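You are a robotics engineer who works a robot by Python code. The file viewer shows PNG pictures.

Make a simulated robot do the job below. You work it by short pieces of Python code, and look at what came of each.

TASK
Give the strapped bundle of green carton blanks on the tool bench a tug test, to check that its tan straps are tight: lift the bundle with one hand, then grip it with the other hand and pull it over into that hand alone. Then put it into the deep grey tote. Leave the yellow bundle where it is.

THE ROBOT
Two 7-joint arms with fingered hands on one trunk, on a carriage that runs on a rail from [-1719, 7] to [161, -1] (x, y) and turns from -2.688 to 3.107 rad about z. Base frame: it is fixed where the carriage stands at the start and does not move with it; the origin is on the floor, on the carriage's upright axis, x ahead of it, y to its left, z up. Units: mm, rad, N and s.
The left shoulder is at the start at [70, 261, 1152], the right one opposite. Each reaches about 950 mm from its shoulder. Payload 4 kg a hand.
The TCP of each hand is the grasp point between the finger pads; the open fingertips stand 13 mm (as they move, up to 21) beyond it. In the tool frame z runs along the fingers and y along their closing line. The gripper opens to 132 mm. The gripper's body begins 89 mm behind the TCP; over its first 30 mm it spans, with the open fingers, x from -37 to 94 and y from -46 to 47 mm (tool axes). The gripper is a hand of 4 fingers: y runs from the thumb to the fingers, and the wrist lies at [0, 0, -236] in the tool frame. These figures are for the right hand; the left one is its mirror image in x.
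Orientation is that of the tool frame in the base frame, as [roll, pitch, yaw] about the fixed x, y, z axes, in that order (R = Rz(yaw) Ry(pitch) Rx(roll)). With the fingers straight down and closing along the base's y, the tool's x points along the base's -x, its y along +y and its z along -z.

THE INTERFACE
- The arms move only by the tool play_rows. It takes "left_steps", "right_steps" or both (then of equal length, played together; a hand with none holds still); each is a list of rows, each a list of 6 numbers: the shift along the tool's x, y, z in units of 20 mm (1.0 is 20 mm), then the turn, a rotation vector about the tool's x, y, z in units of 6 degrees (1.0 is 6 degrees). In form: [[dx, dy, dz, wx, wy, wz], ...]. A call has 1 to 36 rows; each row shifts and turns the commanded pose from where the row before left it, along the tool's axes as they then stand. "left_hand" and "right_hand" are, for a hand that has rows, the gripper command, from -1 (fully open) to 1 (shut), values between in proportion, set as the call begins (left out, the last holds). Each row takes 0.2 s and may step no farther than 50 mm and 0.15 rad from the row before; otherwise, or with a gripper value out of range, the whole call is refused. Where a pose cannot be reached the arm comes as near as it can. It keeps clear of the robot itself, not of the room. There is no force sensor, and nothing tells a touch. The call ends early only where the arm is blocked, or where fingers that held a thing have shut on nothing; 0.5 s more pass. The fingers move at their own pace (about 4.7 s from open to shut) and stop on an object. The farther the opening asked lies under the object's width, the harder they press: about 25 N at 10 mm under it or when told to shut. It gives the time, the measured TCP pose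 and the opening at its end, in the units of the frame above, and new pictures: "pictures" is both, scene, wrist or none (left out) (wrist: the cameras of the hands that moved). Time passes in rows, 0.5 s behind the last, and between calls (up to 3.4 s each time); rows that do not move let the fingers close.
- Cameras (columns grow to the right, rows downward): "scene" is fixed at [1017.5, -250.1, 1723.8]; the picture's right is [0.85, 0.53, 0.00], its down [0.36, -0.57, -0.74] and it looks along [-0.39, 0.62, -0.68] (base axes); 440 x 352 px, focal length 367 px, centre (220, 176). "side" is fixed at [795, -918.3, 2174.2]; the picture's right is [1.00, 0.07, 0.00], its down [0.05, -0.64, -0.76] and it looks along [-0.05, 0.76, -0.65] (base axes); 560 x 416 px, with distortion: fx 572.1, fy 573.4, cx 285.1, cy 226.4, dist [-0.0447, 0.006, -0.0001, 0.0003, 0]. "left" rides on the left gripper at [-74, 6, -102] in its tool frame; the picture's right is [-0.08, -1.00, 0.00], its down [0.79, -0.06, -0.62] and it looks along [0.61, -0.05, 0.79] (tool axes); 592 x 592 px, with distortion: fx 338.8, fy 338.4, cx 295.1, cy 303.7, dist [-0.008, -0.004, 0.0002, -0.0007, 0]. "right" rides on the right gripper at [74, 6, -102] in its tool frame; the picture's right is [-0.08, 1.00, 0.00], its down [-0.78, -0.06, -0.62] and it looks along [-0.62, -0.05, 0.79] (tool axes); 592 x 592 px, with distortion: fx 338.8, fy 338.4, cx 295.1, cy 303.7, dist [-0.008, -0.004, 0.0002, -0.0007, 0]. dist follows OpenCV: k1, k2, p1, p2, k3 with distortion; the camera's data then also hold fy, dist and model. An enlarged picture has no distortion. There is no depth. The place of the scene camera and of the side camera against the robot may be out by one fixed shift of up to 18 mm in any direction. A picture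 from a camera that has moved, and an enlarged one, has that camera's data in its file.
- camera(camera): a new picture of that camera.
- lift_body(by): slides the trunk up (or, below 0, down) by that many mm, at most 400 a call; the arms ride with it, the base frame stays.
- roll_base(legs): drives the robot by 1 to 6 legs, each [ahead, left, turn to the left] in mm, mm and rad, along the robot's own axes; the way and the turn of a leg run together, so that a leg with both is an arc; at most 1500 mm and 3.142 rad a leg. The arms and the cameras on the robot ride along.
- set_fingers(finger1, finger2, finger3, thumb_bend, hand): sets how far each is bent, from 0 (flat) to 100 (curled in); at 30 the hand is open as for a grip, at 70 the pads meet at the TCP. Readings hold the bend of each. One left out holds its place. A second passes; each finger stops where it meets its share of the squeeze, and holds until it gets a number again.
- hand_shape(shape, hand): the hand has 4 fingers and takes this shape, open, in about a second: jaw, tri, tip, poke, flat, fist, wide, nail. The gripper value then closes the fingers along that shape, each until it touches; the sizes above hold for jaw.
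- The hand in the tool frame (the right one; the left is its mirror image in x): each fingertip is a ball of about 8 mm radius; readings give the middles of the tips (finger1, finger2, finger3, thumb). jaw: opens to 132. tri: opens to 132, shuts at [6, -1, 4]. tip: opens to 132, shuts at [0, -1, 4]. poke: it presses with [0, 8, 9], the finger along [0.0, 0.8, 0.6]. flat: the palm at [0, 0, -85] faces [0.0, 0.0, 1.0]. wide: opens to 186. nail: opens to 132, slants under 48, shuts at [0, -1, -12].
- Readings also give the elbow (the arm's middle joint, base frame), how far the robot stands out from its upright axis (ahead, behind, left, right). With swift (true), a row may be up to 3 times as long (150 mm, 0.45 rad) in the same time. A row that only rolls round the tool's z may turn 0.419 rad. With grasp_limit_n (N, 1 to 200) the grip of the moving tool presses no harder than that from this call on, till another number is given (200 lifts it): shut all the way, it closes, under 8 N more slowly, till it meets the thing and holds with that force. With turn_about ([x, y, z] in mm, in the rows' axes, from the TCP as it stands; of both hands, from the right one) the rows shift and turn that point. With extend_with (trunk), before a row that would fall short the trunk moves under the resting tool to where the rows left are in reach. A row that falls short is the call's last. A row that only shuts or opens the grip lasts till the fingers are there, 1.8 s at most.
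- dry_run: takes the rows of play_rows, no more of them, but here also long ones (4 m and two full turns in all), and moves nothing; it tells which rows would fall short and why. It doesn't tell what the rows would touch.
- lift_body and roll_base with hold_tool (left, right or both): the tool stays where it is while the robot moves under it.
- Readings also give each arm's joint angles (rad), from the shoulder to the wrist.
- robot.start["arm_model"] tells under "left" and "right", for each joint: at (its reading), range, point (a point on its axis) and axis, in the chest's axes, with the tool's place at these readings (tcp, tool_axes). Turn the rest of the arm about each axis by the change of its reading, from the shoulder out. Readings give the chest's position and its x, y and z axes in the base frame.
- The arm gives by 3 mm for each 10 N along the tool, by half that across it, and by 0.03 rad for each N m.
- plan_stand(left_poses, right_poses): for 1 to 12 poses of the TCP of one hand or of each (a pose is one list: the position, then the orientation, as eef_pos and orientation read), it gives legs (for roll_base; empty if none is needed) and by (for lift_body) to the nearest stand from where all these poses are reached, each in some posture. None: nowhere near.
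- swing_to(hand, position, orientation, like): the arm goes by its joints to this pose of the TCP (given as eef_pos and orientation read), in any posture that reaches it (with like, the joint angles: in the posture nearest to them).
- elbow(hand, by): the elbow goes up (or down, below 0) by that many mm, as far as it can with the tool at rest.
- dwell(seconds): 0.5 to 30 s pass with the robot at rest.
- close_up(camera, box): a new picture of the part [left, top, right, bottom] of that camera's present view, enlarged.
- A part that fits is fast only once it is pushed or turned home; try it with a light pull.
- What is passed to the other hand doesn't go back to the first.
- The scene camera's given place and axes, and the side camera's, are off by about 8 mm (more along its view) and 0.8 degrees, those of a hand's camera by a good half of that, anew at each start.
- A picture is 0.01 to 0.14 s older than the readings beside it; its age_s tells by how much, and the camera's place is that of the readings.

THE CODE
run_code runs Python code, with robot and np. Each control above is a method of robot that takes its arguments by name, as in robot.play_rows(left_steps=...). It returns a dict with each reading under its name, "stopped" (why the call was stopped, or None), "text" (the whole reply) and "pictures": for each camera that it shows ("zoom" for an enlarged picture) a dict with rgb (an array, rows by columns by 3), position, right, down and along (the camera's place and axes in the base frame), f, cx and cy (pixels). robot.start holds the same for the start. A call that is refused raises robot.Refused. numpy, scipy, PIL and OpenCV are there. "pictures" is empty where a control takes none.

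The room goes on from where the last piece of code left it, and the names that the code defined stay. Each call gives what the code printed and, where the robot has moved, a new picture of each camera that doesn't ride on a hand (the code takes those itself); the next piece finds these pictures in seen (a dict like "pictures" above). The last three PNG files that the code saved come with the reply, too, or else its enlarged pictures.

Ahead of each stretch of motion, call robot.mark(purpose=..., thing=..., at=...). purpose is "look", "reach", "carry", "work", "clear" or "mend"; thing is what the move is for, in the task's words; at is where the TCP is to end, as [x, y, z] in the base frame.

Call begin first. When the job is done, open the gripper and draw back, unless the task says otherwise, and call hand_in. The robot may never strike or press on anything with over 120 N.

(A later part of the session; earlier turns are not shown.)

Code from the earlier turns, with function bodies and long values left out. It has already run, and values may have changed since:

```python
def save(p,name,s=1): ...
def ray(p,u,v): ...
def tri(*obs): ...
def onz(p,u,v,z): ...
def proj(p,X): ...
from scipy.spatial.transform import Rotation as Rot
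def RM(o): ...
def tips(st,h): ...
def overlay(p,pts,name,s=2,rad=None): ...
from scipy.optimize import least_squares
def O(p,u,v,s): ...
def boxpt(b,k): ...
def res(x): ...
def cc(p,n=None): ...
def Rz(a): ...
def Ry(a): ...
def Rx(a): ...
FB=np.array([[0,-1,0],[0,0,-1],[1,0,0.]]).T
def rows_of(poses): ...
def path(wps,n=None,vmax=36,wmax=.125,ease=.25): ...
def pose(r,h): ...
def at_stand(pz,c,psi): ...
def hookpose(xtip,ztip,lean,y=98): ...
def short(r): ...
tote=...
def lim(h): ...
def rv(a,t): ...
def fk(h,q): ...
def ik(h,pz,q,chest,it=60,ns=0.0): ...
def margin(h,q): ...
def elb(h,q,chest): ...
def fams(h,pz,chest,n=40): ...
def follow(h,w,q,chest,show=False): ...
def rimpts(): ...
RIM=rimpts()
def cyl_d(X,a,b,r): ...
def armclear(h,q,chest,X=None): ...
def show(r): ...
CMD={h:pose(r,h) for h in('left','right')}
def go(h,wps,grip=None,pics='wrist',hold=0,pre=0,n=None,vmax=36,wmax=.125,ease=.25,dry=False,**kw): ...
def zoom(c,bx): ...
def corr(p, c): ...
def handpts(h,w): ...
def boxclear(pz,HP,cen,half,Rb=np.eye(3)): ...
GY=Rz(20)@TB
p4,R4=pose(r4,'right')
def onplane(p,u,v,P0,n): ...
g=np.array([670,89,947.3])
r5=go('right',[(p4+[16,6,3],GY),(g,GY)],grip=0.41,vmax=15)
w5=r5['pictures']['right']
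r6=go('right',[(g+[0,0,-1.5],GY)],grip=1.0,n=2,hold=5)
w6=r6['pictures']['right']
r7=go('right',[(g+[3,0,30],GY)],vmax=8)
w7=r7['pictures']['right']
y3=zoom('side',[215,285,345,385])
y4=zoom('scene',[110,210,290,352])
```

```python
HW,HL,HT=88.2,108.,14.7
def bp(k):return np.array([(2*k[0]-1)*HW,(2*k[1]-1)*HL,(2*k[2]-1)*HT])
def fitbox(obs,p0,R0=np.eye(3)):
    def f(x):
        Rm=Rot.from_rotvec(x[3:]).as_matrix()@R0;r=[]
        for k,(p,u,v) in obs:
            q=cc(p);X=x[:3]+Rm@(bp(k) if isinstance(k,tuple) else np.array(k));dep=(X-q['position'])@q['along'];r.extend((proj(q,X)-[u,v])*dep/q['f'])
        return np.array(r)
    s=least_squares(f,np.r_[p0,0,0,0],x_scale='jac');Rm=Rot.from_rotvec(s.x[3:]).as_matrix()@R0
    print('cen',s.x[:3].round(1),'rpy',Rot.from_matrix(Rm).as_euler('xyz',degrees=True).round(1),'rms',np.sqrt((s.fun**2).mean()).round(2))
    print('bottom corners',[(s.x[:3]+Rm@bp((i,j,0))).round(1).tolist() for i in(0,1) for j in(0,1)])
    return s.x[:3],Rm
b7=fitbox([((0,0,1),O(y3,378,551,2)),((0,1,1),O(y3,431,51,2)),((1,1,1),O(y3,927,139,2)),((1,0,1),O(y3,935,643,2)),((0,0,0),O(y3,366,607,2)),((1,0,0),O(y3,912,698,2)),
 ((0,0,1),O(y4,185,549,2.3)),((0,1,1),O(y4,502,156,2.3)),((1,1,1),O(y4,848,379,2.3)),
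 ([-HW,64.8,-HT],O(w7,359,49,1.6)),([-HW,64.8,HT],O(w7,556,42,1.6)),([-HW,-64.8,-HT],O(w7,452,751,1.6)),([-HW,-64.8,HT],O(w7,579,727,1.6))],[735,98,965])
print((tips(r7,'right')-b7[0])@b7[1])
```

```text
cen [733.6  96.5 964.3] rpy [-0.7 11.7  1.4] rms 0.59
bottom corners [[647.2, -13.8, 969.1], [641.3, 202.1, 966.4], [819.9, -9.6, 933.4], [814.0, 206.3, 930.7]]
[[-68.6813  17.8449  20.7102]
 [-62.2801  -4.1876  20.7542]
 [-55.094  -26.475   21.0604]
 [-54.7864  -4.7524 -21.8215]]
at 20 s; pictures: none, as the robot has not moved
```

```python
def mul(a,b):return a[0]+a[1]@b[0],a[1]@b[1]
def inv(a):return -a[1].T@a[0],a[1].T
chest=(np.array(r7['chest position']),Rz(np.degrees(.103)))
BR=mul(inv(b7),CMD['right']);print('right in bundle',BR[0],BR[1])
piv=b7[0]+b7[1]@np.array([HW,0,-HT]);piv[2]=931.;ax=Rz(1.4)@np.array([0,1,0]);print(piv)
def pivot(a,lift=(0,0,0)):
    Q=rv(ax,np.radians(a));return piv+Q@(CMD['right'][0]-piv)+np.array(lift),Q@CMD['right'][1]
HB=(np.array([750,20,1120.]),Rz(35)@Ry(80))
RLb=Rz(-90)@FB
def leftin(v,u=0,n=0):return np.array([u,v,n+1.5]),RLb
wr=[pivot(a) for a in(10,20,30,40,50,60,66)]+[pivot(68,(-5,0,40)),mul(HB,BR)]
go('right',wr,dry=True)
G=FB;T=tote(38,186)
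w=[mul(HB,leftin(150)),mul(HB,leftin(30)),mul(HB,leftin(130,u=45)),(np.array([740,400,1260.]),Ry(20)@G),(T[0]+[0,-20,200],T[1]),T,(np.array([785,590,968.]),Rz(90)@Ry(55)@G),(np.array([785,540,1170.]),Rz(90)@Ry(50)@G)]
q0=np.array(r7['left_joint angles'])
for q in fams('left',w[0],chest,30):
    wst=follow('left',w,q,chest)
    print(q.round(2),elb('left',q,chest).round(),np.round(wst,2))
    if wst[0]<.02:
        follow('left',w,q,chest,True)
        for t in np.linspace(0,1,9):
            qq=q0+t*(q-q0);print('     swing',(chest[0]+chest[1]@fk('left',qq)[0]).round(),elb('left',qq,chest).round(),armclear('left',qq,chest))
```

```text
5. 1120.] [ 0.73  0.35 -0.47  1.8  -1.83  0.76  0.96] [407. 405. 905.] 0.0
    [ 683.  132. 1076.] [ 0.49  0.56 -0.36  1.94 -1.58  0.71  0.76] [321. 471. 882.] 0.0
    [ 740.  400. 1260.] [ 1.4   1.04 -0.66  1.87 -2.14  1.31  0.55] [ 338.  597. 1141.] 0.0
    [ 785.  592. 1231.] [ 2.02  0.46 -1.69  0.63 -2.35  1.85  1.31] [ 461.  436. 1300.] 0.0
    [ 785.  612. 1031.] [ 1.83  0.59 -1.93  0.87 -2.18  1.67  1.67] [ 460.  482. 1224.] 0.0
    [785. 590. 968.] [ 1.74  0.63 -1.83  0.8  -1.97  1.58  1.62] [ 457.  493. 1198.] 0.0
    [ 785.  540. 1170.] [ 2.04  0.46 -1.92  0.69 -1.93  1.82  1.48] [ 460.  438. 1300.] 0.0
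     swing [ 546.  517. 1315.] [ 234.  502. 1433.] {'off': 65, 'wrist': 439, 'fore': 438, 'hand': 325, 'side': array([-0.19,  0.98, -0.  ])}
     swing [ 530.  585. 1246.] [ 193.  563. 1377.] {'off': 65, 'wrist': 379, 'fore': 377, 'hand': 265, 'side': array([-0.23,  0.97, -0.1 ])}
     swing [ 528.  615. 1163.] [ 164.  607. 1304.] {'off': 65, 'wrist': 300, 'fore': 302, 'hand': 192, 'side': array([-0.21,  0.95, -0.21])}
     swing [ 544.  606. 1081.] [ 152.  634. 1220.] {'off': 65, 'wrist': 217, 'fore': 228, 'hand': 119, 'side': array([-0.14,  0.94, -0.32])}
     swing [ 577.  558. 1016.] [ 159.  640. 1133.] {'off': 65, 'wrist': 142, 'fore': 164, 'hand': 59, 'side': array([-0.03,  0.9 , -0.43])}
     swing [620. 476. 981.] [ 184.  625. 1050.] {'off': 65, 'wrist': 85, 'fore': 121, 'hand': 27, 'side': array([ 0.13,  0.85, -0.51])}
     swing [658. 371. 987.] [225. 591. 978.] {'off': 65, 'wrist': 47, 'fore': 88, 'hand': 9, 'side': array([ 0.32,  0.77, -0.55])}
     swing [ 678.  255. 1035.] [277. 539. 923.] {'off': 65, 'wrist': 19, 'fore': 58, 'hand': 3, 'side': array([ 0.53,  0.65, -0.54])}
     swing [ 665.  144. 1120.] [332. 472. 890.] {'off': 65, 'wrist': 12, 'fore': 32, 'hand': 74, 'side': array([ 0.72,  0.51, -0.47])}
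[ 2.06  1.02 -2.11  2.36  2.34  0.32 -2.39] [ 330.  589. 1240.] [1.93 0.  ]
[ 1.9   1.04 -1.97  2.03 -2.04 -0.21  1.95] [ 336.  593. 1209.] [2.92 0.  ]
[-0.87  2.3   0.6   2.01 -1.65 -0.56  1.7 ] [ 352.  552. 1301.] [0.35 0.  ]
[ 1.07  1.06 -1.28  2.24  0.07 -0.08 -0.53] [ 318.  594. 1059.] [0.   0.11]
    [ 734.   45. 1120.] [ 1.19  0.72 -1.37  2.02  0.06 -0.21 -0.53] [ 420.  516. 1045.] 0.0
    [ 683.  132. 1076.] [ 0.94  0.97 -1.24  2.14 -0.05 -0.05 -0.52] [ 328.  576. 1022.] 0.0
    [ 740.  400. 1260.] [ 2.31  1.18 -2.01  2.2   0.84 -0.94 -1.91] [ 262.  611. 1257.] 0.0
    [ 785.  592. 1231.] [ 2.03  0.5  -1.97  1.02  1.1  -1.89 -1.41] [ 456.  452. 1291.] 0.0
    [ 785.  612. 1031.] [ 1.78  0.65 -2.03  1.26  1.03 -1.74 -1.1 ] [ 451.  499. 1205.] 0.0
    [785. 590. 968.] [ 1.71  0.68 -1.9   1.23  1.2  -1.64 -1.13] [ 446.  508. 1184.] 0.0
    [ 785.  540. 1170.] [ 2.01  0.52 -1.94  1.13  1.32 -1.89 -1.24] [ 455.  458. 1286.] 0.0
     swing [ 546.  517. 1315.] [ 234.  502. 1433.] {'off': 65, 'wrist': 439, 'fore': 438, 'hand': 325, 'side': array([-0.19,  0.98, -0.  ])}
     swing [ 543.  558. 1270.] [ 180.  549. 1396.] {'off': 65, 'wrist': 388, 'fore': 390, 'hand': 286, 'side': array([-0.23,  0.95, -0.23])}
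     swing [ 555.  571. 1221.] [ 142.  587. 1343.] {'off': 65, 'wrist': 314, 'fore': 326, 'hand': 228, 'side': array([-0.23,  0.85, -0.48])}
     swing [ 580.  556. 1177.] [ 124.  615. 1279.] {'off': 65, 'wrist': 235, 'fore': 259, 'hand': 163, 'side': array([-0.18,  0.69, -0.7 ])}
     swing [ 614.  514. 1144.] [ 127.  633. 1213.] {'off': 65, 'wrist': 165, 'fore': 202, 'hand': 100, 'side': array([-0.12,  0.47, -0.87])}
     swing [ 650.  448. 1126.] [ 153.  640. 1152.] {'off': 65, 'wrist': 118, 'fore': 155, 'hand': 46, 'side': array([-0.08,  0.23, -0.97])}
     swing [ 678.  361. 1120.] [ 197.  636. 1103.] {'off': 65, 'wrist': 87, 'fore': 111, 'hand': 9, 'side': array([-0.09,  0.01, -1.  ])}
     swing [ 686.  256. 1121.] [ 254.  620. 1071.] {'off': 65, 'wrist': 70, 'fore': 89, 'hand': 13, 'side': array([-0.16, -0.15, -0.98])}
     swing [ 665.  144. 1120.] [ 318.  594. 1059.] {'off': 65, 'wrist': 83, 'fore': 96, 'hand': 74, 'side': array([-0.28, -0.2 , -0.94])}
[ 1.03  1.03 -1.15  2.06 -0.9   0.13  0.47] [ 322.  589. 1051.] [0.   0.19]
    [ 734.   45. 1120.] [ 1.35  0.74 -1.49  1.83 -0.97 -0.03  0.62] [ 427.  523. 1088.] 0.0
    [ 683.  132. 1076.] [ 0.86  0.93 -1.04  1.98 -0.97  0.17  0.4 ] [ 329.  566. 1003.] 0.0
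    [ 740.  400. 1260.] [ 2.01  1.16 -1.45  1.86 -1.99  1.03  0.72] [ 285.  611. 1230.] 0.0
    [ 785.  592. 1231.] [ 2.07  0.44 -1.88  0.6  -2.18  1.8   1.34] [ 459.  429. 1311.] 0.0
    [ 785.  612. 1031.] [ 1.86  0.58 -2.    0.87 -2.12  1.64  1.68] [ 461.  478. 1231.] 0.0
    [785. 590. 968.] [ 1.76  0.62 -1.88  0.8  -1.93  1.57  1.63] [ 457.  492. 1202.] 0.0
    [ 785.  540. 1170.] [ 2.05  0.46 -1.94  0.68 -1.91  1.81  1.48] [ 460.  437. 1302.] 0.0
     swing [ 546.  517. 1315.] [ 234.  502. 1433.] {'off': 65, 'wrist': 439, 'fore': 438, 'hand': 325, 'side': array([-0.19,  0.98, -0.  ])}
     swing [ 536.  585. 1264.] [ 181.  549. 1395.] {'off': 65, 'wrist': 398, 'fore': 396, 'hand': 285, 'side': array([-0.26,  0.96, -0.12])}
     swing [ 540.  621. 1197.] [ 144.  588. 1341.] {'off': 65, 'wrist': 332, 'fore': 336, 'hand': 225, 'side': array([-0.28,  0.92, -0.26])}
     swing [ 562.  619. 1128.] [ 126.  616. 1277.] {'off': 65, 'wrist': 256, 'fore': 269, 'hand': 155, 'side': array([-0.24,  0.88, -0.41])}
     swing [ 600.  575. 1072.] [ 130.  634. 1211.] {'off': 65, 'wrist': 179, 'fore': 206, 'hand': 85, 'side': array([-0.15,  0.82, -0.55])}
     swing [ 645.  495. 1042.] [ 156.  640. 1149.] {'off': 65, 'wrist': 114, 'fore': 155, 'hand': 26, 'side': array([-0.01,  0.74, -0.67])}
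     swing [ 680.  387. 1043.] [ 201.  635. 1099.] {'off': 65, 'wrist': 68, 'fore': 101, 'hand': -8, 'side': array([ 0.16,  0.64, -0.76])}
     swing [ 690.  265. 1073.] [ 258.  617. 1065.] {'off': 65, 'wrist': 42, 'fore': 62, 'hand': -4, 'side': array([ 0.33,  0.5 , -0.8 ])}
     swing [ 665.  144. 1120.] [ 322.  589. 1051.] {'off': 65, 'wrist': 30, 'fore': 45, 'hand': 74, 'side': array([ 0.49,  0.34, -0.8 ])}
[ 0.54  0.67 -0.44  2.39  1.09 -0.72 -1.68] [318. 504. 908.] [0. 0.]
    [ 734.   45. 1120.] [ 0.72  0.38 -0.65  2.15  0.85 -0.75 -1.63] [400. 412. 901.] 0.0
    [ 683.  132. 1076.] [ 0.53  0.7  -0.57  2.32  1.05 -0.57 -1.72] [311. 509. 909.] 0.0
    [ 740.  400. 1260.] [ 1.39  1.06 -0.88  2.2   0.81 -1.32 -2.21] [ 332.  600. 1134.] 0.0
    [ 785.  592. 1231.] [ 1.88  0.51 -1.66  0.98  0.83 -1.99 -1.51] [ 470.  455. 1252.] 0.0
    [ 785.  612. 1031.] [ 1.66  0.67 -1.81  1.24  0.88 -1.82 -1.17] [ 451.  503. 1173.] 0.0
    [785. 590. 968.] [ 1.62  0.69 -1.73  1.22  1.09 -1.71 -1.16] [ 446.  510. 1161.] 0.0
    [ 785.  540. 1170.] [ 1.98  0.53 -1.86  1.13  1.26 -1.92 -1.26] [ 458.  460. 1276.] 0.0
     swing [ 546.  517. 1315.] [ 234.  502. 1433.] {'off': 65, 'wrist': 439, 'fore': 438, 'hand': 325, 'side': array([-0.19,  0.98, -0.  ])}
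     swing [ 577.  513. 1280.] [ 193.  560. 1381.] {'off': 65, 'wrist': 357, 'fore': 366, 'hand': 274, 'side': array([-0.12,  0.91, -0.4 ])}
     swing [ 609.  501. 1276.] [ 165.  603. 1313.] {'off': 65, 'wrist': 267, 'fore': 286, 'hand': 225, 'side': array([-0.04,  0.66, -0.75])}
     swing [ 638.  502. 1285.] [ 152.  631. 1235.] {'off': 65, 'wrist': 186, 'fore': 212, 'hand': 186, 'side': array([ 0.04,  0.28, -0.96])}
     swing [ 668.  513. 1278.] [ 156.  640. 1152.] {'off': 65, 'wrist': 124, 'fore': 159, 'hand': 144, 'side': array([ 0.06, -0.17, -0.98])}
     swing [ 702.  502. 1239.] [ 178.  631. 1072.] {'off': 65, 'wrist': 98, 'fore': 126, 'hand': 86, 'side': array([-0.03, -0.57, -0.82])}
     swing [ 732.  435. 1183.] [ 215.  605. 1002.] {'off': 65, 'wrist': 83, 'fore': 106, 'hand': 30, 'side': array([-0.23, -0.8 , -0.55])}
     swing [ 730.  304. 1137.] [263. 562. 946.] {'off': 65, 'wrist': 46, 'fore': 102, 'hand': -1, 'side': array([-0.53, -0.81, -0.26])}
     swing [ 665.  144. 1120.] [318. 504. 908.] {'off': 65, 'wrist': 58, 'fore': 139, 'hand': 74, 'side': array([-0.82, -0.57, -0.07])}
at 20 s; pictures: scene, side
```

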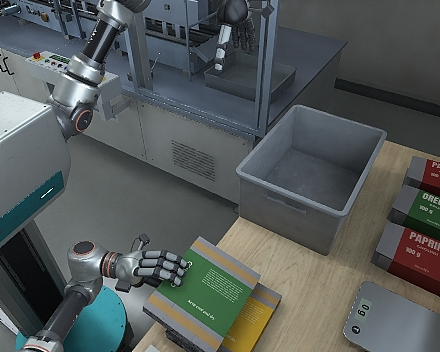

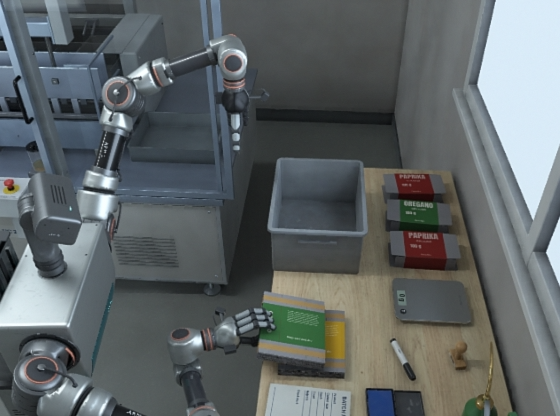

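```python
robot.mark(purpose='carry',thing='bundle of green carton blanks',at=[float(v) for v in mul(HB,BR)[0]])
go('right',wr,dry=True)
r8=go('right',[pivot(a) for a in np.linspace(0,66,12)[1:]],wmax=.09)
if r8:
    print(r8['right_eef_pos'],r8['right_grip_width'],r8['right_fingertips'],r8['stopped'],r8['right_joint angles'],r8['chest position'])
    w8=r8['pictures']['right'];w8['cam']='right';save(w8,'w.png',1.6)
    y3=zoom('side',[250,255,400,375]);save(y3,'y3.png',2);y4=zoom('scene',[130,180,330,345]);save(y4,'y4.png',2.3)
```

```text
DRY 21 every row is in reach
right fingertips at the last pose, as now bent (base frame): [[744.0, 39.0, 1191.0], [758.0, 21.0, 1185.0], [772.0, 4.0, 1178.0], [726.0, -2.0, 1171.0]]
18 rows; err [-1.   0.4  1. ] [ 0.08 -0.4   0.2 ]
[799.8, 92.5, 1082.5] 26.3 [[22.8, 18.8, 5.1], [0.2, 19.7, 4.9], [-23.2, 18.8, 4.6], [-0.4, -23.5, 3.3]] None [1.545, 0.246, -1.215, 1.628, 1.206, -1.524, 1.323] [120.8, 0.9, 1150.8]
at 24 s; pictures: scene, side, w.png, y3.png, y4.png
```

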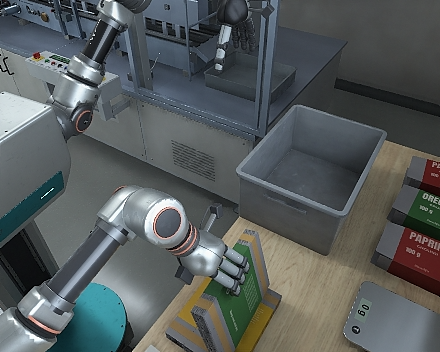

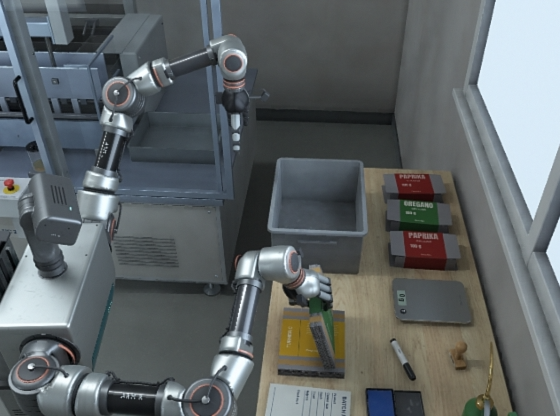

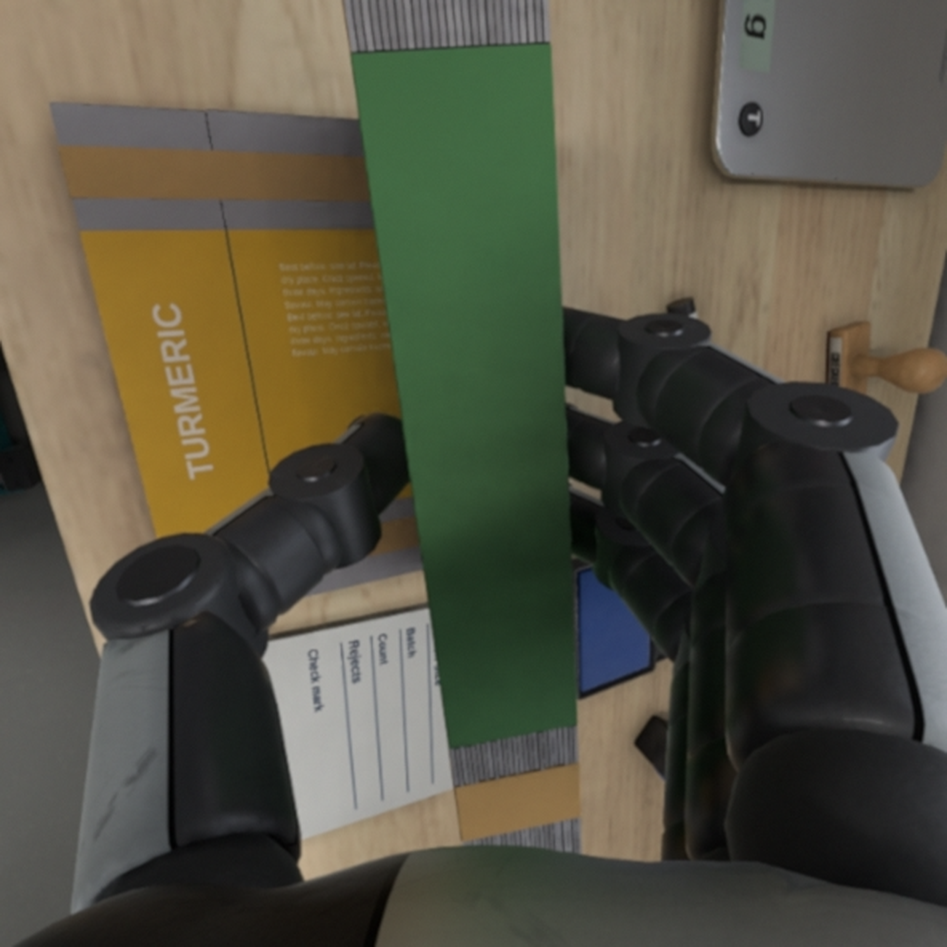

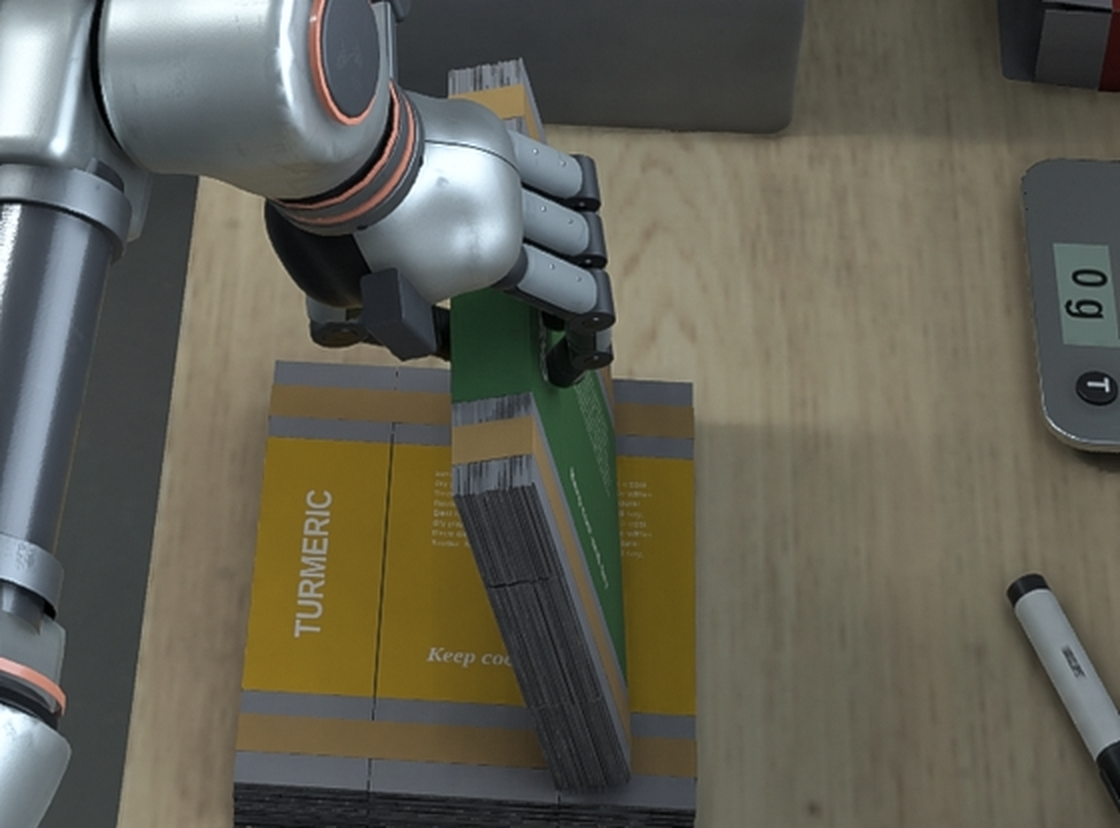

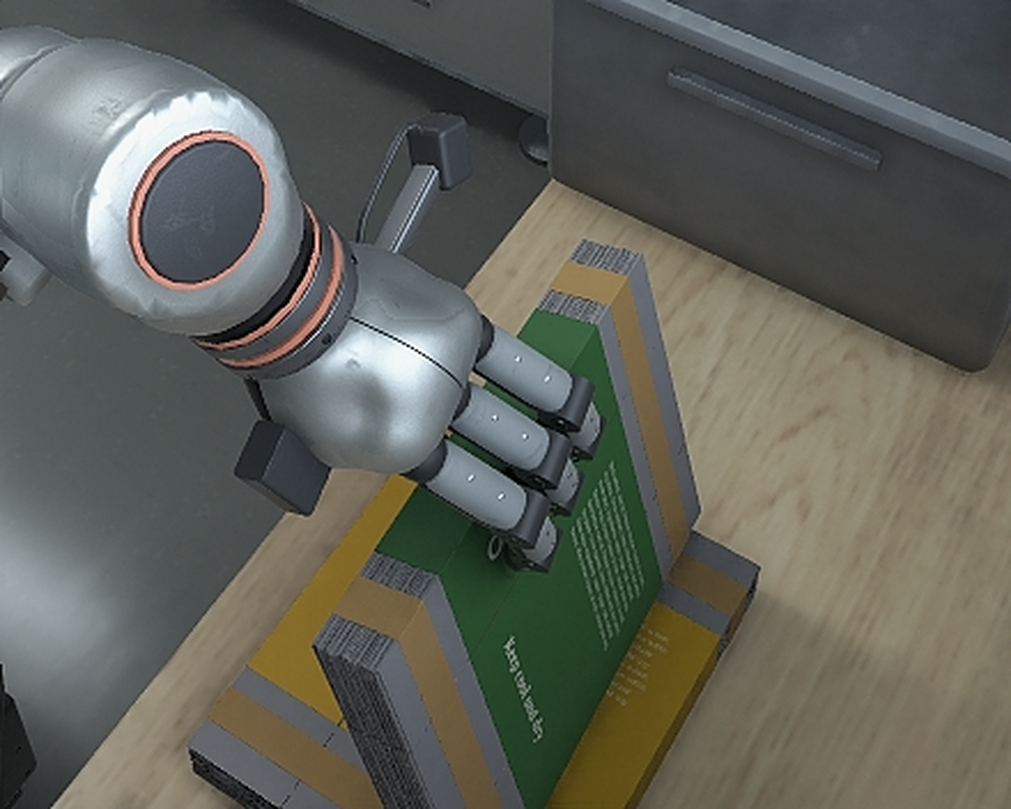

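```python
b8=fitbox([((0,0,0),O(y3,453,496,2)),((0,0,1),O(y3,534,482,2)),((0,1,0),O(y3,448,71,2)),((0,1,1),O(y3,522,59,2)),((1,0,1),O(y3,632,778,2)),((1,0,0),O(y3,560,792,2)),
 ((0,0,0),O(y4,313,644,2.3)),((0,0,1),O(y4,377,669,2.3)),((0,1,0),O(y4,583,238,2.3)),((0,1,1),O(y4,640,251,2.3)),((1,1,1),O(y4,702,512,2.3)),
 ([-HW,64.8,-HT],O(w8,352,53,1.6)),([-HW,64.8,HT],O(w8,550,42,1.6)),([-HW,-64.8,-HT],O(w8,449,749,1.6)),([-HW,-64.8,HT],O(w8,576,726,1.6))],[815,98,1020],Ry(77))
print((tips(r8,'right')-b8[0])@b8[1])
BR=mul(inv(b8),CMD['right'])
HB=(np.array([770,50,1110.]),Rz(50)@Ry(82))
go('right',[(CMD['right'][0]+[0,0,30],CMD['right'][1]),mul(HB,BR)],dry=True)
def rimclear(h,pz,wd):
    HP=handpts(h,wd);X=pz[0]+HP[:,:3]@pz[1].T
    return round((np.linalg.norm(X[:,None]-RIM[None],axis=2).min(1)-HP[:,3]).min())
preL=mul(HB,leftin(145));SW=(mul(HB,leftin(215))[0]+[0,0,120],preL[1]);print(preL[0],SW[0])
w=[SW,preL,mul(HB,leftin(30)),mul(HB,leftin(130,u=20)),(np.array([740,400,1260.]),Ry(20)@G),(T[0]+[0,-20,200],T[1]),T]
for seed in([1.2,1.0,-.8,2.0,-1.5,.5,.6],):
    q,e=ik('left',SW,seed,chest);print(q.round(2),e);qs=q
    print(follow('left',w,q,chest,True))
    for t in np.linspace(0,1,9):
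        qq=q0+t*(q-q0);f=fk('left',qq);pz=mul(chest,f[:2]);a=armclear('left',qq,chest);print('  swing',pz[0].round(),a['wrist'],a['fore'],rimclear('left',pz,132))
```

```text
cen [ 813.    98.8 1020.7] rpy [ 0.3 75.5  2.9] rms 0.66
bottom corners [[781.7, -10.8, 1102.3], [771.8, 205.0, 1102.6], [825.9, -8.5, 931.5], [816.0, 207.2, 931.8]]
[[-68.7166  17.3004  20.8998]
 [-62.0552  -4.2465  22.6216]
 [-54.9304 -26.5556  22.5843]
 [-55.9491  -4.6185 -20.1772]]
DRY 11 every row is in reach
right fingertips at the last pose, as now bent (base frame): [[763.0, 70.0, 1181.0], [781.0, 58.0, 1175.0], [798.0, 44.0, 1167.0], [755.0, 27.0, 1164.0]]
[ 659.8784  144.3421 1110.2088] [ 606.2552  189.3372 1230.2088]
[ 1.15  1.17 -0.67  2.32 -1.98  0.57  2.  ] 9.339858313379231e-05
    [ 660.  144. 1110.] [ 0.81  0.93 -0.67  2.26 -2.36  0.52  1.95] [ 322.  571. 1005.] 0.0
    [ 748.   70. 1110.] [ 0.88  0.57 -0.71  1.96 -2.38  0.6   1.75] [408. 477. 964.] 0.0
    [ 673.  137. 1090.] [ 0.66  0.8  -0.55  2.19 -2.28  0.55  1.72] [322. 540. 953.] 0.0
    [ 740.  400. 1260.] [ 1.51  1.08 -0.8   1.87 -2.1   1.25  0.59] [ 325.  603. 1161.] 0.0
    [ 785.  592. 1231.] [ 2.03  0.46 -1.73  0.62 -2.32  1.84  1.32] [ 461.  435. 1302.] 0.0
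    [ 785.  612. 1031.] [ 1.83  0.59 -1.94  0.87 -2.16  1.66  1.67] [ 460.  481. 1225.] 0.0
(np.float64(6.61738949497775e-11), np.float64(0.13957248334513528))
  swing [ 546.  517. 1315.] 439 438 231
  swing [ 522.  587. 1272.] 406 414 191
  swing [ 515.  628. 1218.] 363 376 146
  swing [ 530.  635. 1164.] 316 330 103
  swing [ 566.  606. 1125.] 274 282 72
  swing [ 612.  539. 1113.] 237 239 54
  swing [ 648.  440. 1132.] 207 210 12
  swing [ 652.  318. 1176.] 202 201 83
  swing [ 606.  189. 1230.] 217 214 154
at 24 s; pictures: scene, side
```

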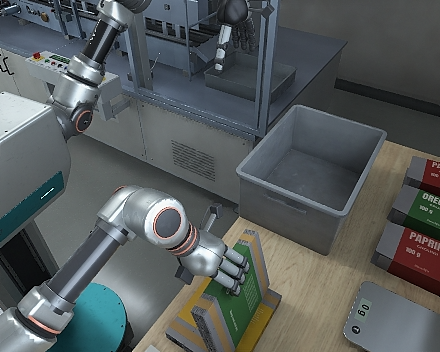

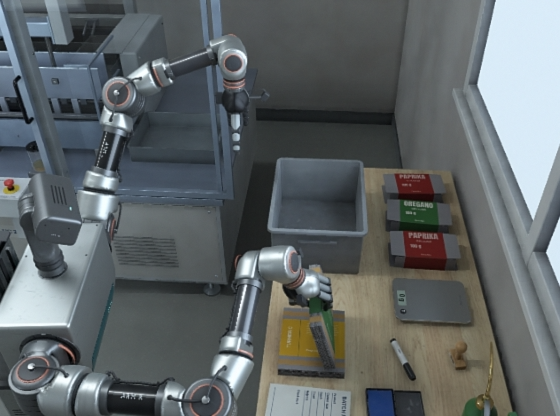

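```python
cands=[];pl0=CMD['left']
dr=Rot.from_matrix(pl0[1].T@preL[1]).as_rotvec();print(np.degrees(np.linalg.norm(dr)))
for fr in (.5,.7,.85,1):
  for P in ([610,230,1200],[600,260,1220],[620,200,1170]):
    tg=(np.array(P,float),pl0[1]@Rot.from_rotvec(fr*dr).as_matrix())
    for seed in([1.2,1.0,-.8,2.0,-1.8,.6,1.5],[1.8,1.1,-1.5,2.0,-1.6,.5,1.2],[2.3,1.1,-2.1,2.0,-1.5,.4,1.2]):
        q,e=ik('left',tg,seed,chest)
        if e>1e-3 or margin('left',q)<.1:continue
        Z=[];C=[];PP=[]
        for t in np.linspace(0,1,15):
            pz=mul(chest,fk('left',q0+t*(q-q0))[:2]);Z.append(pz[0][2]);C.append(rimclear('left',pz,132));PP.append(pz)
        ln=sum(np.linalg.norm(a[0]-b[0]) for a,b in zip(PP[:-1],PP[1:]));an=sum(Rot.from_matrix(a[1].T@b[1]).magnitude() for a,b in zip(PP[:-1],PP[1:]))
        cands.append((tg,q));print(len(cands)-1,fr,P,q.round(2),'sink',round(P[2]-min(Z)),'clear',min(C),'len',round(ln),'ang',round(np.degrees(an)))
```

```text
142.63338215655665
0 0.5 [610, 230, 1200] [ 1.4   0.93 -0.84  1.69 -1.05  1.45  0.17] sink 67 clear 65 len 661 ang 93
1 0.5 [610, 230, 1200] [ 1.74  1.05 -1.35  1.71 -0.82  1.24  0.02] sink 61 clear 62 len 686 ang 100
2 0.5 [610, 230, 1200] [ 2.06  1.08 -1.78  1.74 -0.64  1.12 -0.11] sink 61 clear 60 len 713 ang 106
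3 0.5 [600, 260, 1220] [ 1.42  0.97 -0.8   1.65 -1.01  1.52  0.15] sink 68 clear 84 len 618 ang 93
4 0.5 [600, 260, 1220] [ 1.77  1.1  -1.33  1.68 -0.79  1.33 -0.  ] sink 64 clear 82 len 648 ang 99
5 0.5 [600, 260, 1220] [ 2.1   1.12 -1.78  1.71 -0.62  1.21 -0.13] sink 67 clear 79 len 683 ang 106
6 0.5 [620, 200, 1170] [ 1.37  0.89 -0.88  1.72 -1.1   1.37  0.19] sink 64 clear 45 len 708 ang 93
7 0.5 [620, 200, 1170] [ 1.7   1.01 -1.38  1.75 -0.86  1.15  0.04] sink 55 clear 49 len 729 ang 100
8 0.5 [620, 200, 1170] [ 2.    1.03 -1.79  1.78 -0.68  1.02 -0.1 ] sink 52 clear 43 len 749 ang 106
9 0.7 [610, 230, 1200] [ 1.14  1.12 -0.73  1.92 -1.01  0.97  0.45] sink 62 clear 66 len 597 ang 119
10 0.7 [610, 230, 1200] [ 1.58  1.25 -1.32  1.96 -0.75  0.78  0.25] sink 55 clear 63 len 631 ang 122
11 0.7 [610, 230, 1200] [ 1.94  1.28 -1.77  1.99 -0.58  0.69  0.1 ] sink 55 clear 61 len 666 ang 124
12 0.7 [600, 260, 1220] [ 1.14  1.17 -0.68  1.89 -0.93  1.04  0.4 ] sink 58 clear 82 len 540 ang 118
13 0.7 [600, 260, 1220] [ 1.6   1.31 -1.29  1.93 -0.69  0.86  0.21] sink 54 clear 83 len 583 ang 122
14 0.7 [600, 260, 1220] [ 2.    1.33 -1.77  1.95 -0.55  0.79  0.09] sink 58 clear 82 len 633 ang 124
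15 0.7 [620, 200, 1170] [ 1.12  1.07 -0.78  1.95 -1.09  0.9   0.47] sink 65 clear 37 len 660 ang 120
16 0.7 [620, 200, 1170] [ 1.54  1.2  -1.36  1.99 -0.82  0.68  0.27] sink 53 clear 38 len 686 ang 123
17 0.7 [620, 200, 1170] [ 1.86  1.22 -1.77  2.02 -0.62  0.58  0.1 ] sink 49 clear 36 len 707 ang 124
18 0.85 [610, 230, 1200] [ 0.99  1.26 -0.72  2.11 -1.08  0.55  0.73] sink 70 clear 48 len 582 ang 145
19 0.85 [610, 230, 1200] [ 1.49  1.37 -1.35  2.15 -0.79  0.37  0.47] sink 61 clear 49 len 616 ang 146
20 0.85 [610, 230, 1200] [ 1.86  1.38 -1.79  2.18 -0.58  0.29  0.28] sink 57 clear 50 len 643 ang 146
21 0.85 [600, 260, 1220] [ 0.92  1.33 -0.62  2.09 -0.93  0.6   0.62] sink 61 clear 66 len 501 ang 142
22 0.85 [600, 260, 1220] [ 1.5   1.44 -1.31  2.13 -0.67  0.46  0.39] sink 55 clear 72 len 550 ang 145
23 0.85 [600, 260, 1220] [ 1.95  1.45 -1.81  2.16 -0.53  0.4   0.26] sink 58 clear 73 len 606 ang 146
24 0.85 [620, 200, 1170] [ 1.    1.19 -0.79  2.13 -1.24  0.5   0.83] sink 77 clear 41 len 668 ang 148
25 0.85 [620, 200, 1170] [ 1.46  1.29 -1.39  2.16 -0.93  0.29  0.57] sink 66 clear 39 len 692 ang 148
26 0.85 [620, 200, 1170] [ 1.72  1.31 -1.73  2.2  -0.68  0.19  0.32] sink 58 clear 37 len 693 ang 146
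27 1 [610, 230, 1200] [ 0.98  1.33 -0.68  2.28 -1.79  0.34  1.73] sink 89 clear 10 len 672 ang 190
28 1 [610, 230, 1200] [ 1.68  1.4  -1.43  2.29 -1.9   0.21  1.94] sink 93 clear 4 len 806 ang 204
29 1 [610, 230, 1200] [ 2.13  1.39 -1.87  2.3  -2.07  0.16  2.16] sink 107 clear -6 len 911 ang 214
30 1 [600, 260, 1220] [ 0.92  1.44 -0.66  2.25 -1.4   0.25  1.37] sink 77 clear 34 len 565 ang 180
31 1 [600, 260, 1220] [ 1.62  1.49 -1.44  2.26 -1.26  0.14  1.24] sink 84 clear 38 len 664 ang 183
32 1 [600, 260, 1220] [ 2.15  1.49 -2.02  2.27 -1.09  0.07  1.07] sink 97 clear 39 len 739 ang 180
33 1 [620, 200, 1170] [ 0.94  1.21 -0.67  2.32 -2.08  0.42  1.95] sink 101 clear 20 len 768 ang 197
34 1 [620, 200, 1170] [ 1.48  1.3  -1.23  2.35 -2.34  0.33  2.34] sink 95 clear -8 len 879 ang 217
35 1 [620, 200, 1170] [ 1.73  1.31 -1.47  2.38 -2.48  0.32  2.53] sink 98 clear -8 len 939 ang 226
at 24 s; pictures: none, as the robot has not moved
```

```python
tg=(np.array([595,275,1235.]),pl0[1]@Rot.from_rotvec(.7*dr).as_matrix())
q,e=ik('left',tg,[1.2,1.2,-.75,1.9,-.9,1.0,.38],chest);print(q.round(2),e)
print([ (lambda pz:(int(pz[0][2]),rimclear('left',pz,132)))(mul(chest,fk('left',q0+t*(q-q0))[:2])) for t in np.linspace(0,1,11)])
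robot.mark(purpose='reach',thing='bundle of green carton blanks',at=[float(v) for v in mul(HB,leftin(32))[0]])
try:
    r9=robot.swing_to(hand='left',position=[float(v) for v in tg[0]],orientation=[float(v) for v in Rot.from_matrix(tg[1]).as_euler('xyz')],like=[float(v) for v in q]);show(r9)
    CMD['left']=pose(r9,'left')
except robot.Refused as ex:print('refused',ex)
w9=robot.camera(camera='right')['pictures']['right'];w9['cam']='right';save(w9,'w.png',1.6)
```

```text
[ 1.21  1.22 -0.74  1.87 -0.86  1.05  0.37] 1.465211403858556e-06
[(1314, 231), (1300, 230), (1277, 219), (1247, 201), (1218, 178), (1194, 155), (1180, 134), (1177, 109), (1188, 95), (1208, 104), (1234, 121)]
t 26.2 stopped None
   left_eef_pos [595.1, 274.8, 1234.5]
   left_orientation [-2.176, -0.907, -2.201]
   left_grip_width 132.0
   left_bend [30.0, 30.0, 30.0, 30.0]
   left_fingertips [[-22.7, 74.3, 5.3], [0.3, 74.3, 4.7], [22.4, 73.7, 4.2], [-0.6, -76.1, 3.8]]
   left_joint angles [-0.091, 2.129, 0.04, 2.087, 0.284, 0.709, -0.644]
   left_elbow [179.2, 582.7, 1347.1]
   right_eef_pos [799.5, 92.0, 1082.9]
   right_orientation [2.699, -0.294, 1.734]
   right_grip_width 26.0
   right_bend [63.0, 64.0, 65.0, 61.0]
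   right_fingertips [[22.8, 18.8, 5.1], [-0.2, 17.5, 4.7], [-23.1, 17.3, 4.0], [-0.4, -24.7, 2.7]]
   right_joint angles [1.545, 0.246, -1.215, 1.627, 1.21, -1.525, 1.321]
   right_elbow [588.1, -276.7, 1155.1]
   trunk travel left (down, up) [-629.0, 311.0]
   robot x, y, heading [118.5, 0.9, 0.103]
   chest position [120.7, 0.7, 1151.0]
at 26 s; pictures: scene, side, w.png
```

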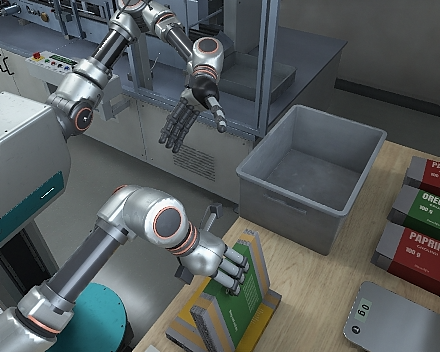

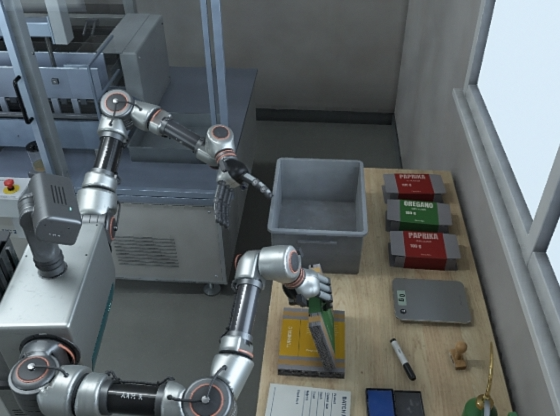

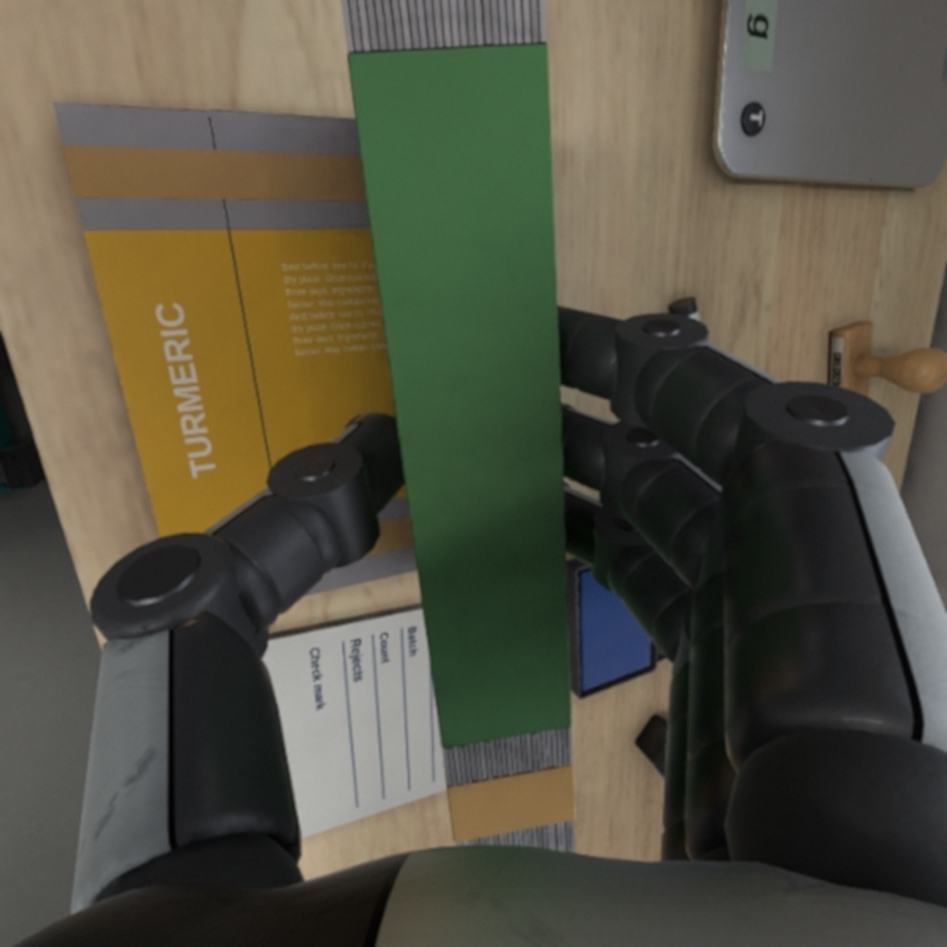

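```python
q0=np.array(r9['left_joint angles'])
w=[preL,mul(HB,leftin(30)),mul(HB,leftin(130,u=20)),(np.array([740,400,1260.]),Ry(20)@G),(T[0]+[0,-20,200],T[1]),T]
print(robot.dry_run(left_steps=rows_of([CMD['left']]+w))['text'])
cands=[]
for vv,dz,fr in((170,0,1),(170,20,.85),(190,40,.85),(170,0,.92)):
    tg=(mul(HB,leftin(vv))[0]+[0,0,dz],pl0[1]@Rot.from_rotvec(fr*dr).as_matrix())
    for seed in([.6,.8,-.4,2.2,-2,.7,1.6],[1.0,1.1,-.8,2.2,-1.8,.5,1.5],[1.5,1.2,-1.4,2.2,-1.6,.4,1.2]):
        q,e=ik('left',tg,seed,chest)
        if e>1e-3 or margin('left',q)<.1:continue
        PP=[mul(chest,fk('left',q0+t*(q-q0))[:2]) for t in np.linspace(0,1,15)]
        X=np.array([p[0] for p in PP]);ln=np.linalg.norm(np.diff(X,axis=0),axis=1).sum();an=sum(Rot.from_matrix(a[1].T@b[1]).magnitude() for a,b in zip(PP[:-1],PP[1:]))
        cands.append((tg,q));print(len(cands)-1,fr,tg[0].round(),q.round(2),'sink',round(tg[0][2]-X[:,2].min()),'clear',min(rimclear('left',p,132) for p in PP),'len',round(ln),'ang',round(np.degrees(an)),'mid',X[7].round())
```

```text
left hand would fall short: row 4, 5, 6 (row 4: joint 2, 5 at its end (1 is at the shoulder); short by 191.0 mm and 0.873 rad; another posture of the arm reaches the last pose; with extend_with the robot looks for a place from which the rows are in reach)
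left fingertips at the last pose, as now bent (base frame): [[762.0, 570.0, 969.0], [785.0, 570.0, 970.0], [808.0, 570.0, 970.0], [785.0, 662.0, 1088.0]]
0 1 [ 641.  160. 1110.] [ 0.53  0.81 -0.35  2.28 -2.15  0.63  1.61] sink 38 clear 62 len 319 ang 53 mid [ 558.  280. 1098.]
1 1 [ 641.  160. 1110.] [ 0.78  1.02 -0.65  2.31 -2.35  0.48  1.99] sink 46 clear 35 len 341 ang 63 mid [ 568.  298. 1087.]
2 1 [ 641.  160. 1110.] [ 1.02  1.1  -0.9   2.34 -2.55  0.45  2.3 ] sink 53 clear 19 len 367 ang 71 mid [ 568.  309. 1076.]
3 0.85 [ 641.  160. 1130.] [ 0.78  0.92 -0.54  2.1  -1.58  0.68  0.98] sink 11 clear 64 len 285 ang 25 mid [ 574.  308. 1150.]
4 0.85 [ 641.  160. 1130.] [ 1.01  1.07 -0.88  2.1  -1.46  0.46  0.95] sink 7 clear 58 len 303 ang 31 mid [ 591.  327. 1151.]
5 0.85 [ 641.  160. 1130.] [ 1.36  1.16 -1.35  2.11 -1.25  0.24  0.82] sink 2 clear 51 len 340 ang 39 mid [ 606.  350. 1152.]
6 0.85 [ 625.  173. 1150.] [ 0.78  0.96 -0.5   2.13 -1.53  0.7   1.  ] sink 13 clear 73 len 252 ang 24 mid [ 565.  303. 1163.]
7 0.85 [ 625.  173. 1150.] [ 1.02  1.12 -0.85  2.14 -1.39  0.47  0.95] sink 8 clear 68 len 269 ang 30 mid [ 583.  323. 1164.]
8 0.85 [ 625.  173. 1150.] [ 1.4   1.21 -1.34  2.15 -1.18  0.27  0.79] sink 3 clear 63 len 307 ang 38 mid [ 597.  347. 1166.]
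9 0.92 [ 641.  160. 1110.] [ 0.64  0.9  -0.48  2.18 -1.82  0.58  1.24] sink 19 clear 62 len 298 ang 38 mid [ 573.  299. 1123.]
10 0.92 [ 641.  160. 1110.] [ 0.92  1.08 -0.84  2.18 -1.85  0.36  1.41] sink 16 clear 46 len 319 ang 46 mid [ 590.  321. 1120.]
11 0.92 [ 641.  160. 1110.] [ 1.3   1.16 -1.25  2.19 -2.01  0.21  1.7 ] sink 15 clear 33 len 351 ang 56 mid [ 598.  340. 1115.]
at 26 s; pictures: scene, side
```

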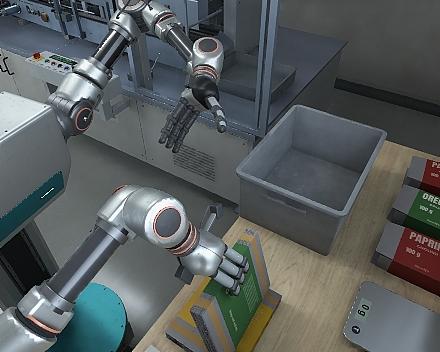

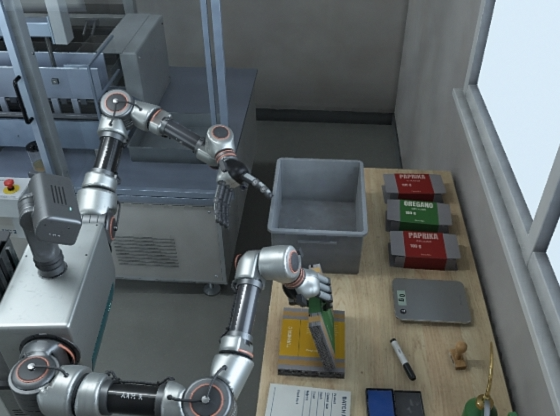

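```python
tg,q=cands[6]
try:
    r9=robot.swing_to(hand='left',position=[float(v) for v in tg[0]],orientation=[float(v) for v in Rot.from_matrix(tg[1]).as_euler('xyz')],like=[float(v) for v in q])
    print({k:r9[k] for k in('stopped','left_eef_pos','left_joint angles','left_elbow','right_eef_pos','right_grip_width','chest position')})
    CMD['left']=pose(r9,'left')
except robot.Refused as ex:print('refused',ex)
print(robot.dry_run(left_steps=rows_of([CMD['left']]+w))['text'])
```

```text
{'stopped': None, 'left_eef_pos': [627.3, 174.3, 1149.0], 'left_joint angles': [1.578, 1.23, -1.573, 2.164, -1.023, 0.187, 0.646], 'left_elbow': [282.7, 621.5, 1152.4], 'right_eef_pos': [799.4, 92.2, 1082.9], 'right_grip_width': 25.8, 'chest position': [120.7, 0.9, 1151.3]}
every row is in reach
left fingertips at the last pose, as now bent (base frame): [[760.0, 569.0, 969.0], [783.0, 569.0, 969.0], [806.0, 569.0, 969.0], [783.0, 661.0, 1087.0]]
at 30 s; pictures: scene, side
```

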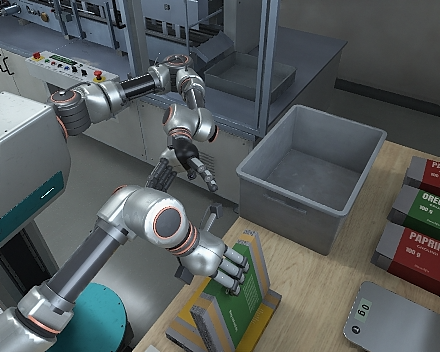

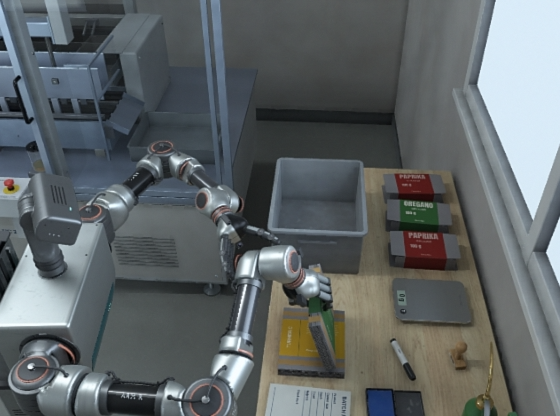

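```python
HB=(np.array([775,62,1115.]),Rz(55)@Ry(82))
robot.mark(purpose='carry',thing='bundle of green carton blanks',at=[float(v) for v in mul(HB,BR)[0]])
r10=go('right',[(CMD['right'][0]+[0,0,14],Ry(1.5)@CMD['right'][1])],vmax=6)
print(r10['right_eef_pos'],r10['right_grip_width'],r10['right_fingertips'],r10['stopped'])
w10=r10['pictures']['right'];w10['cam']='right';save(w10,'w.png',1.6)
y3=zoom('side',[250,255,400,375]);save(y3,'y3.png',2)
```

```text
4 rows; err [-1.2 -0.3  2.1] [-0.08 -0.54  0.28]
[799.6, 91.8, 1097.6] 25.8 [[22.8, 18.8, 5.1], [-0.2, 17.5, 4.7], [-23.1, 17.3, 4.0], [-0.4, -24.7, 2.7]] None
at 31 s; pictures: scene, side, w.png, y3.png
```

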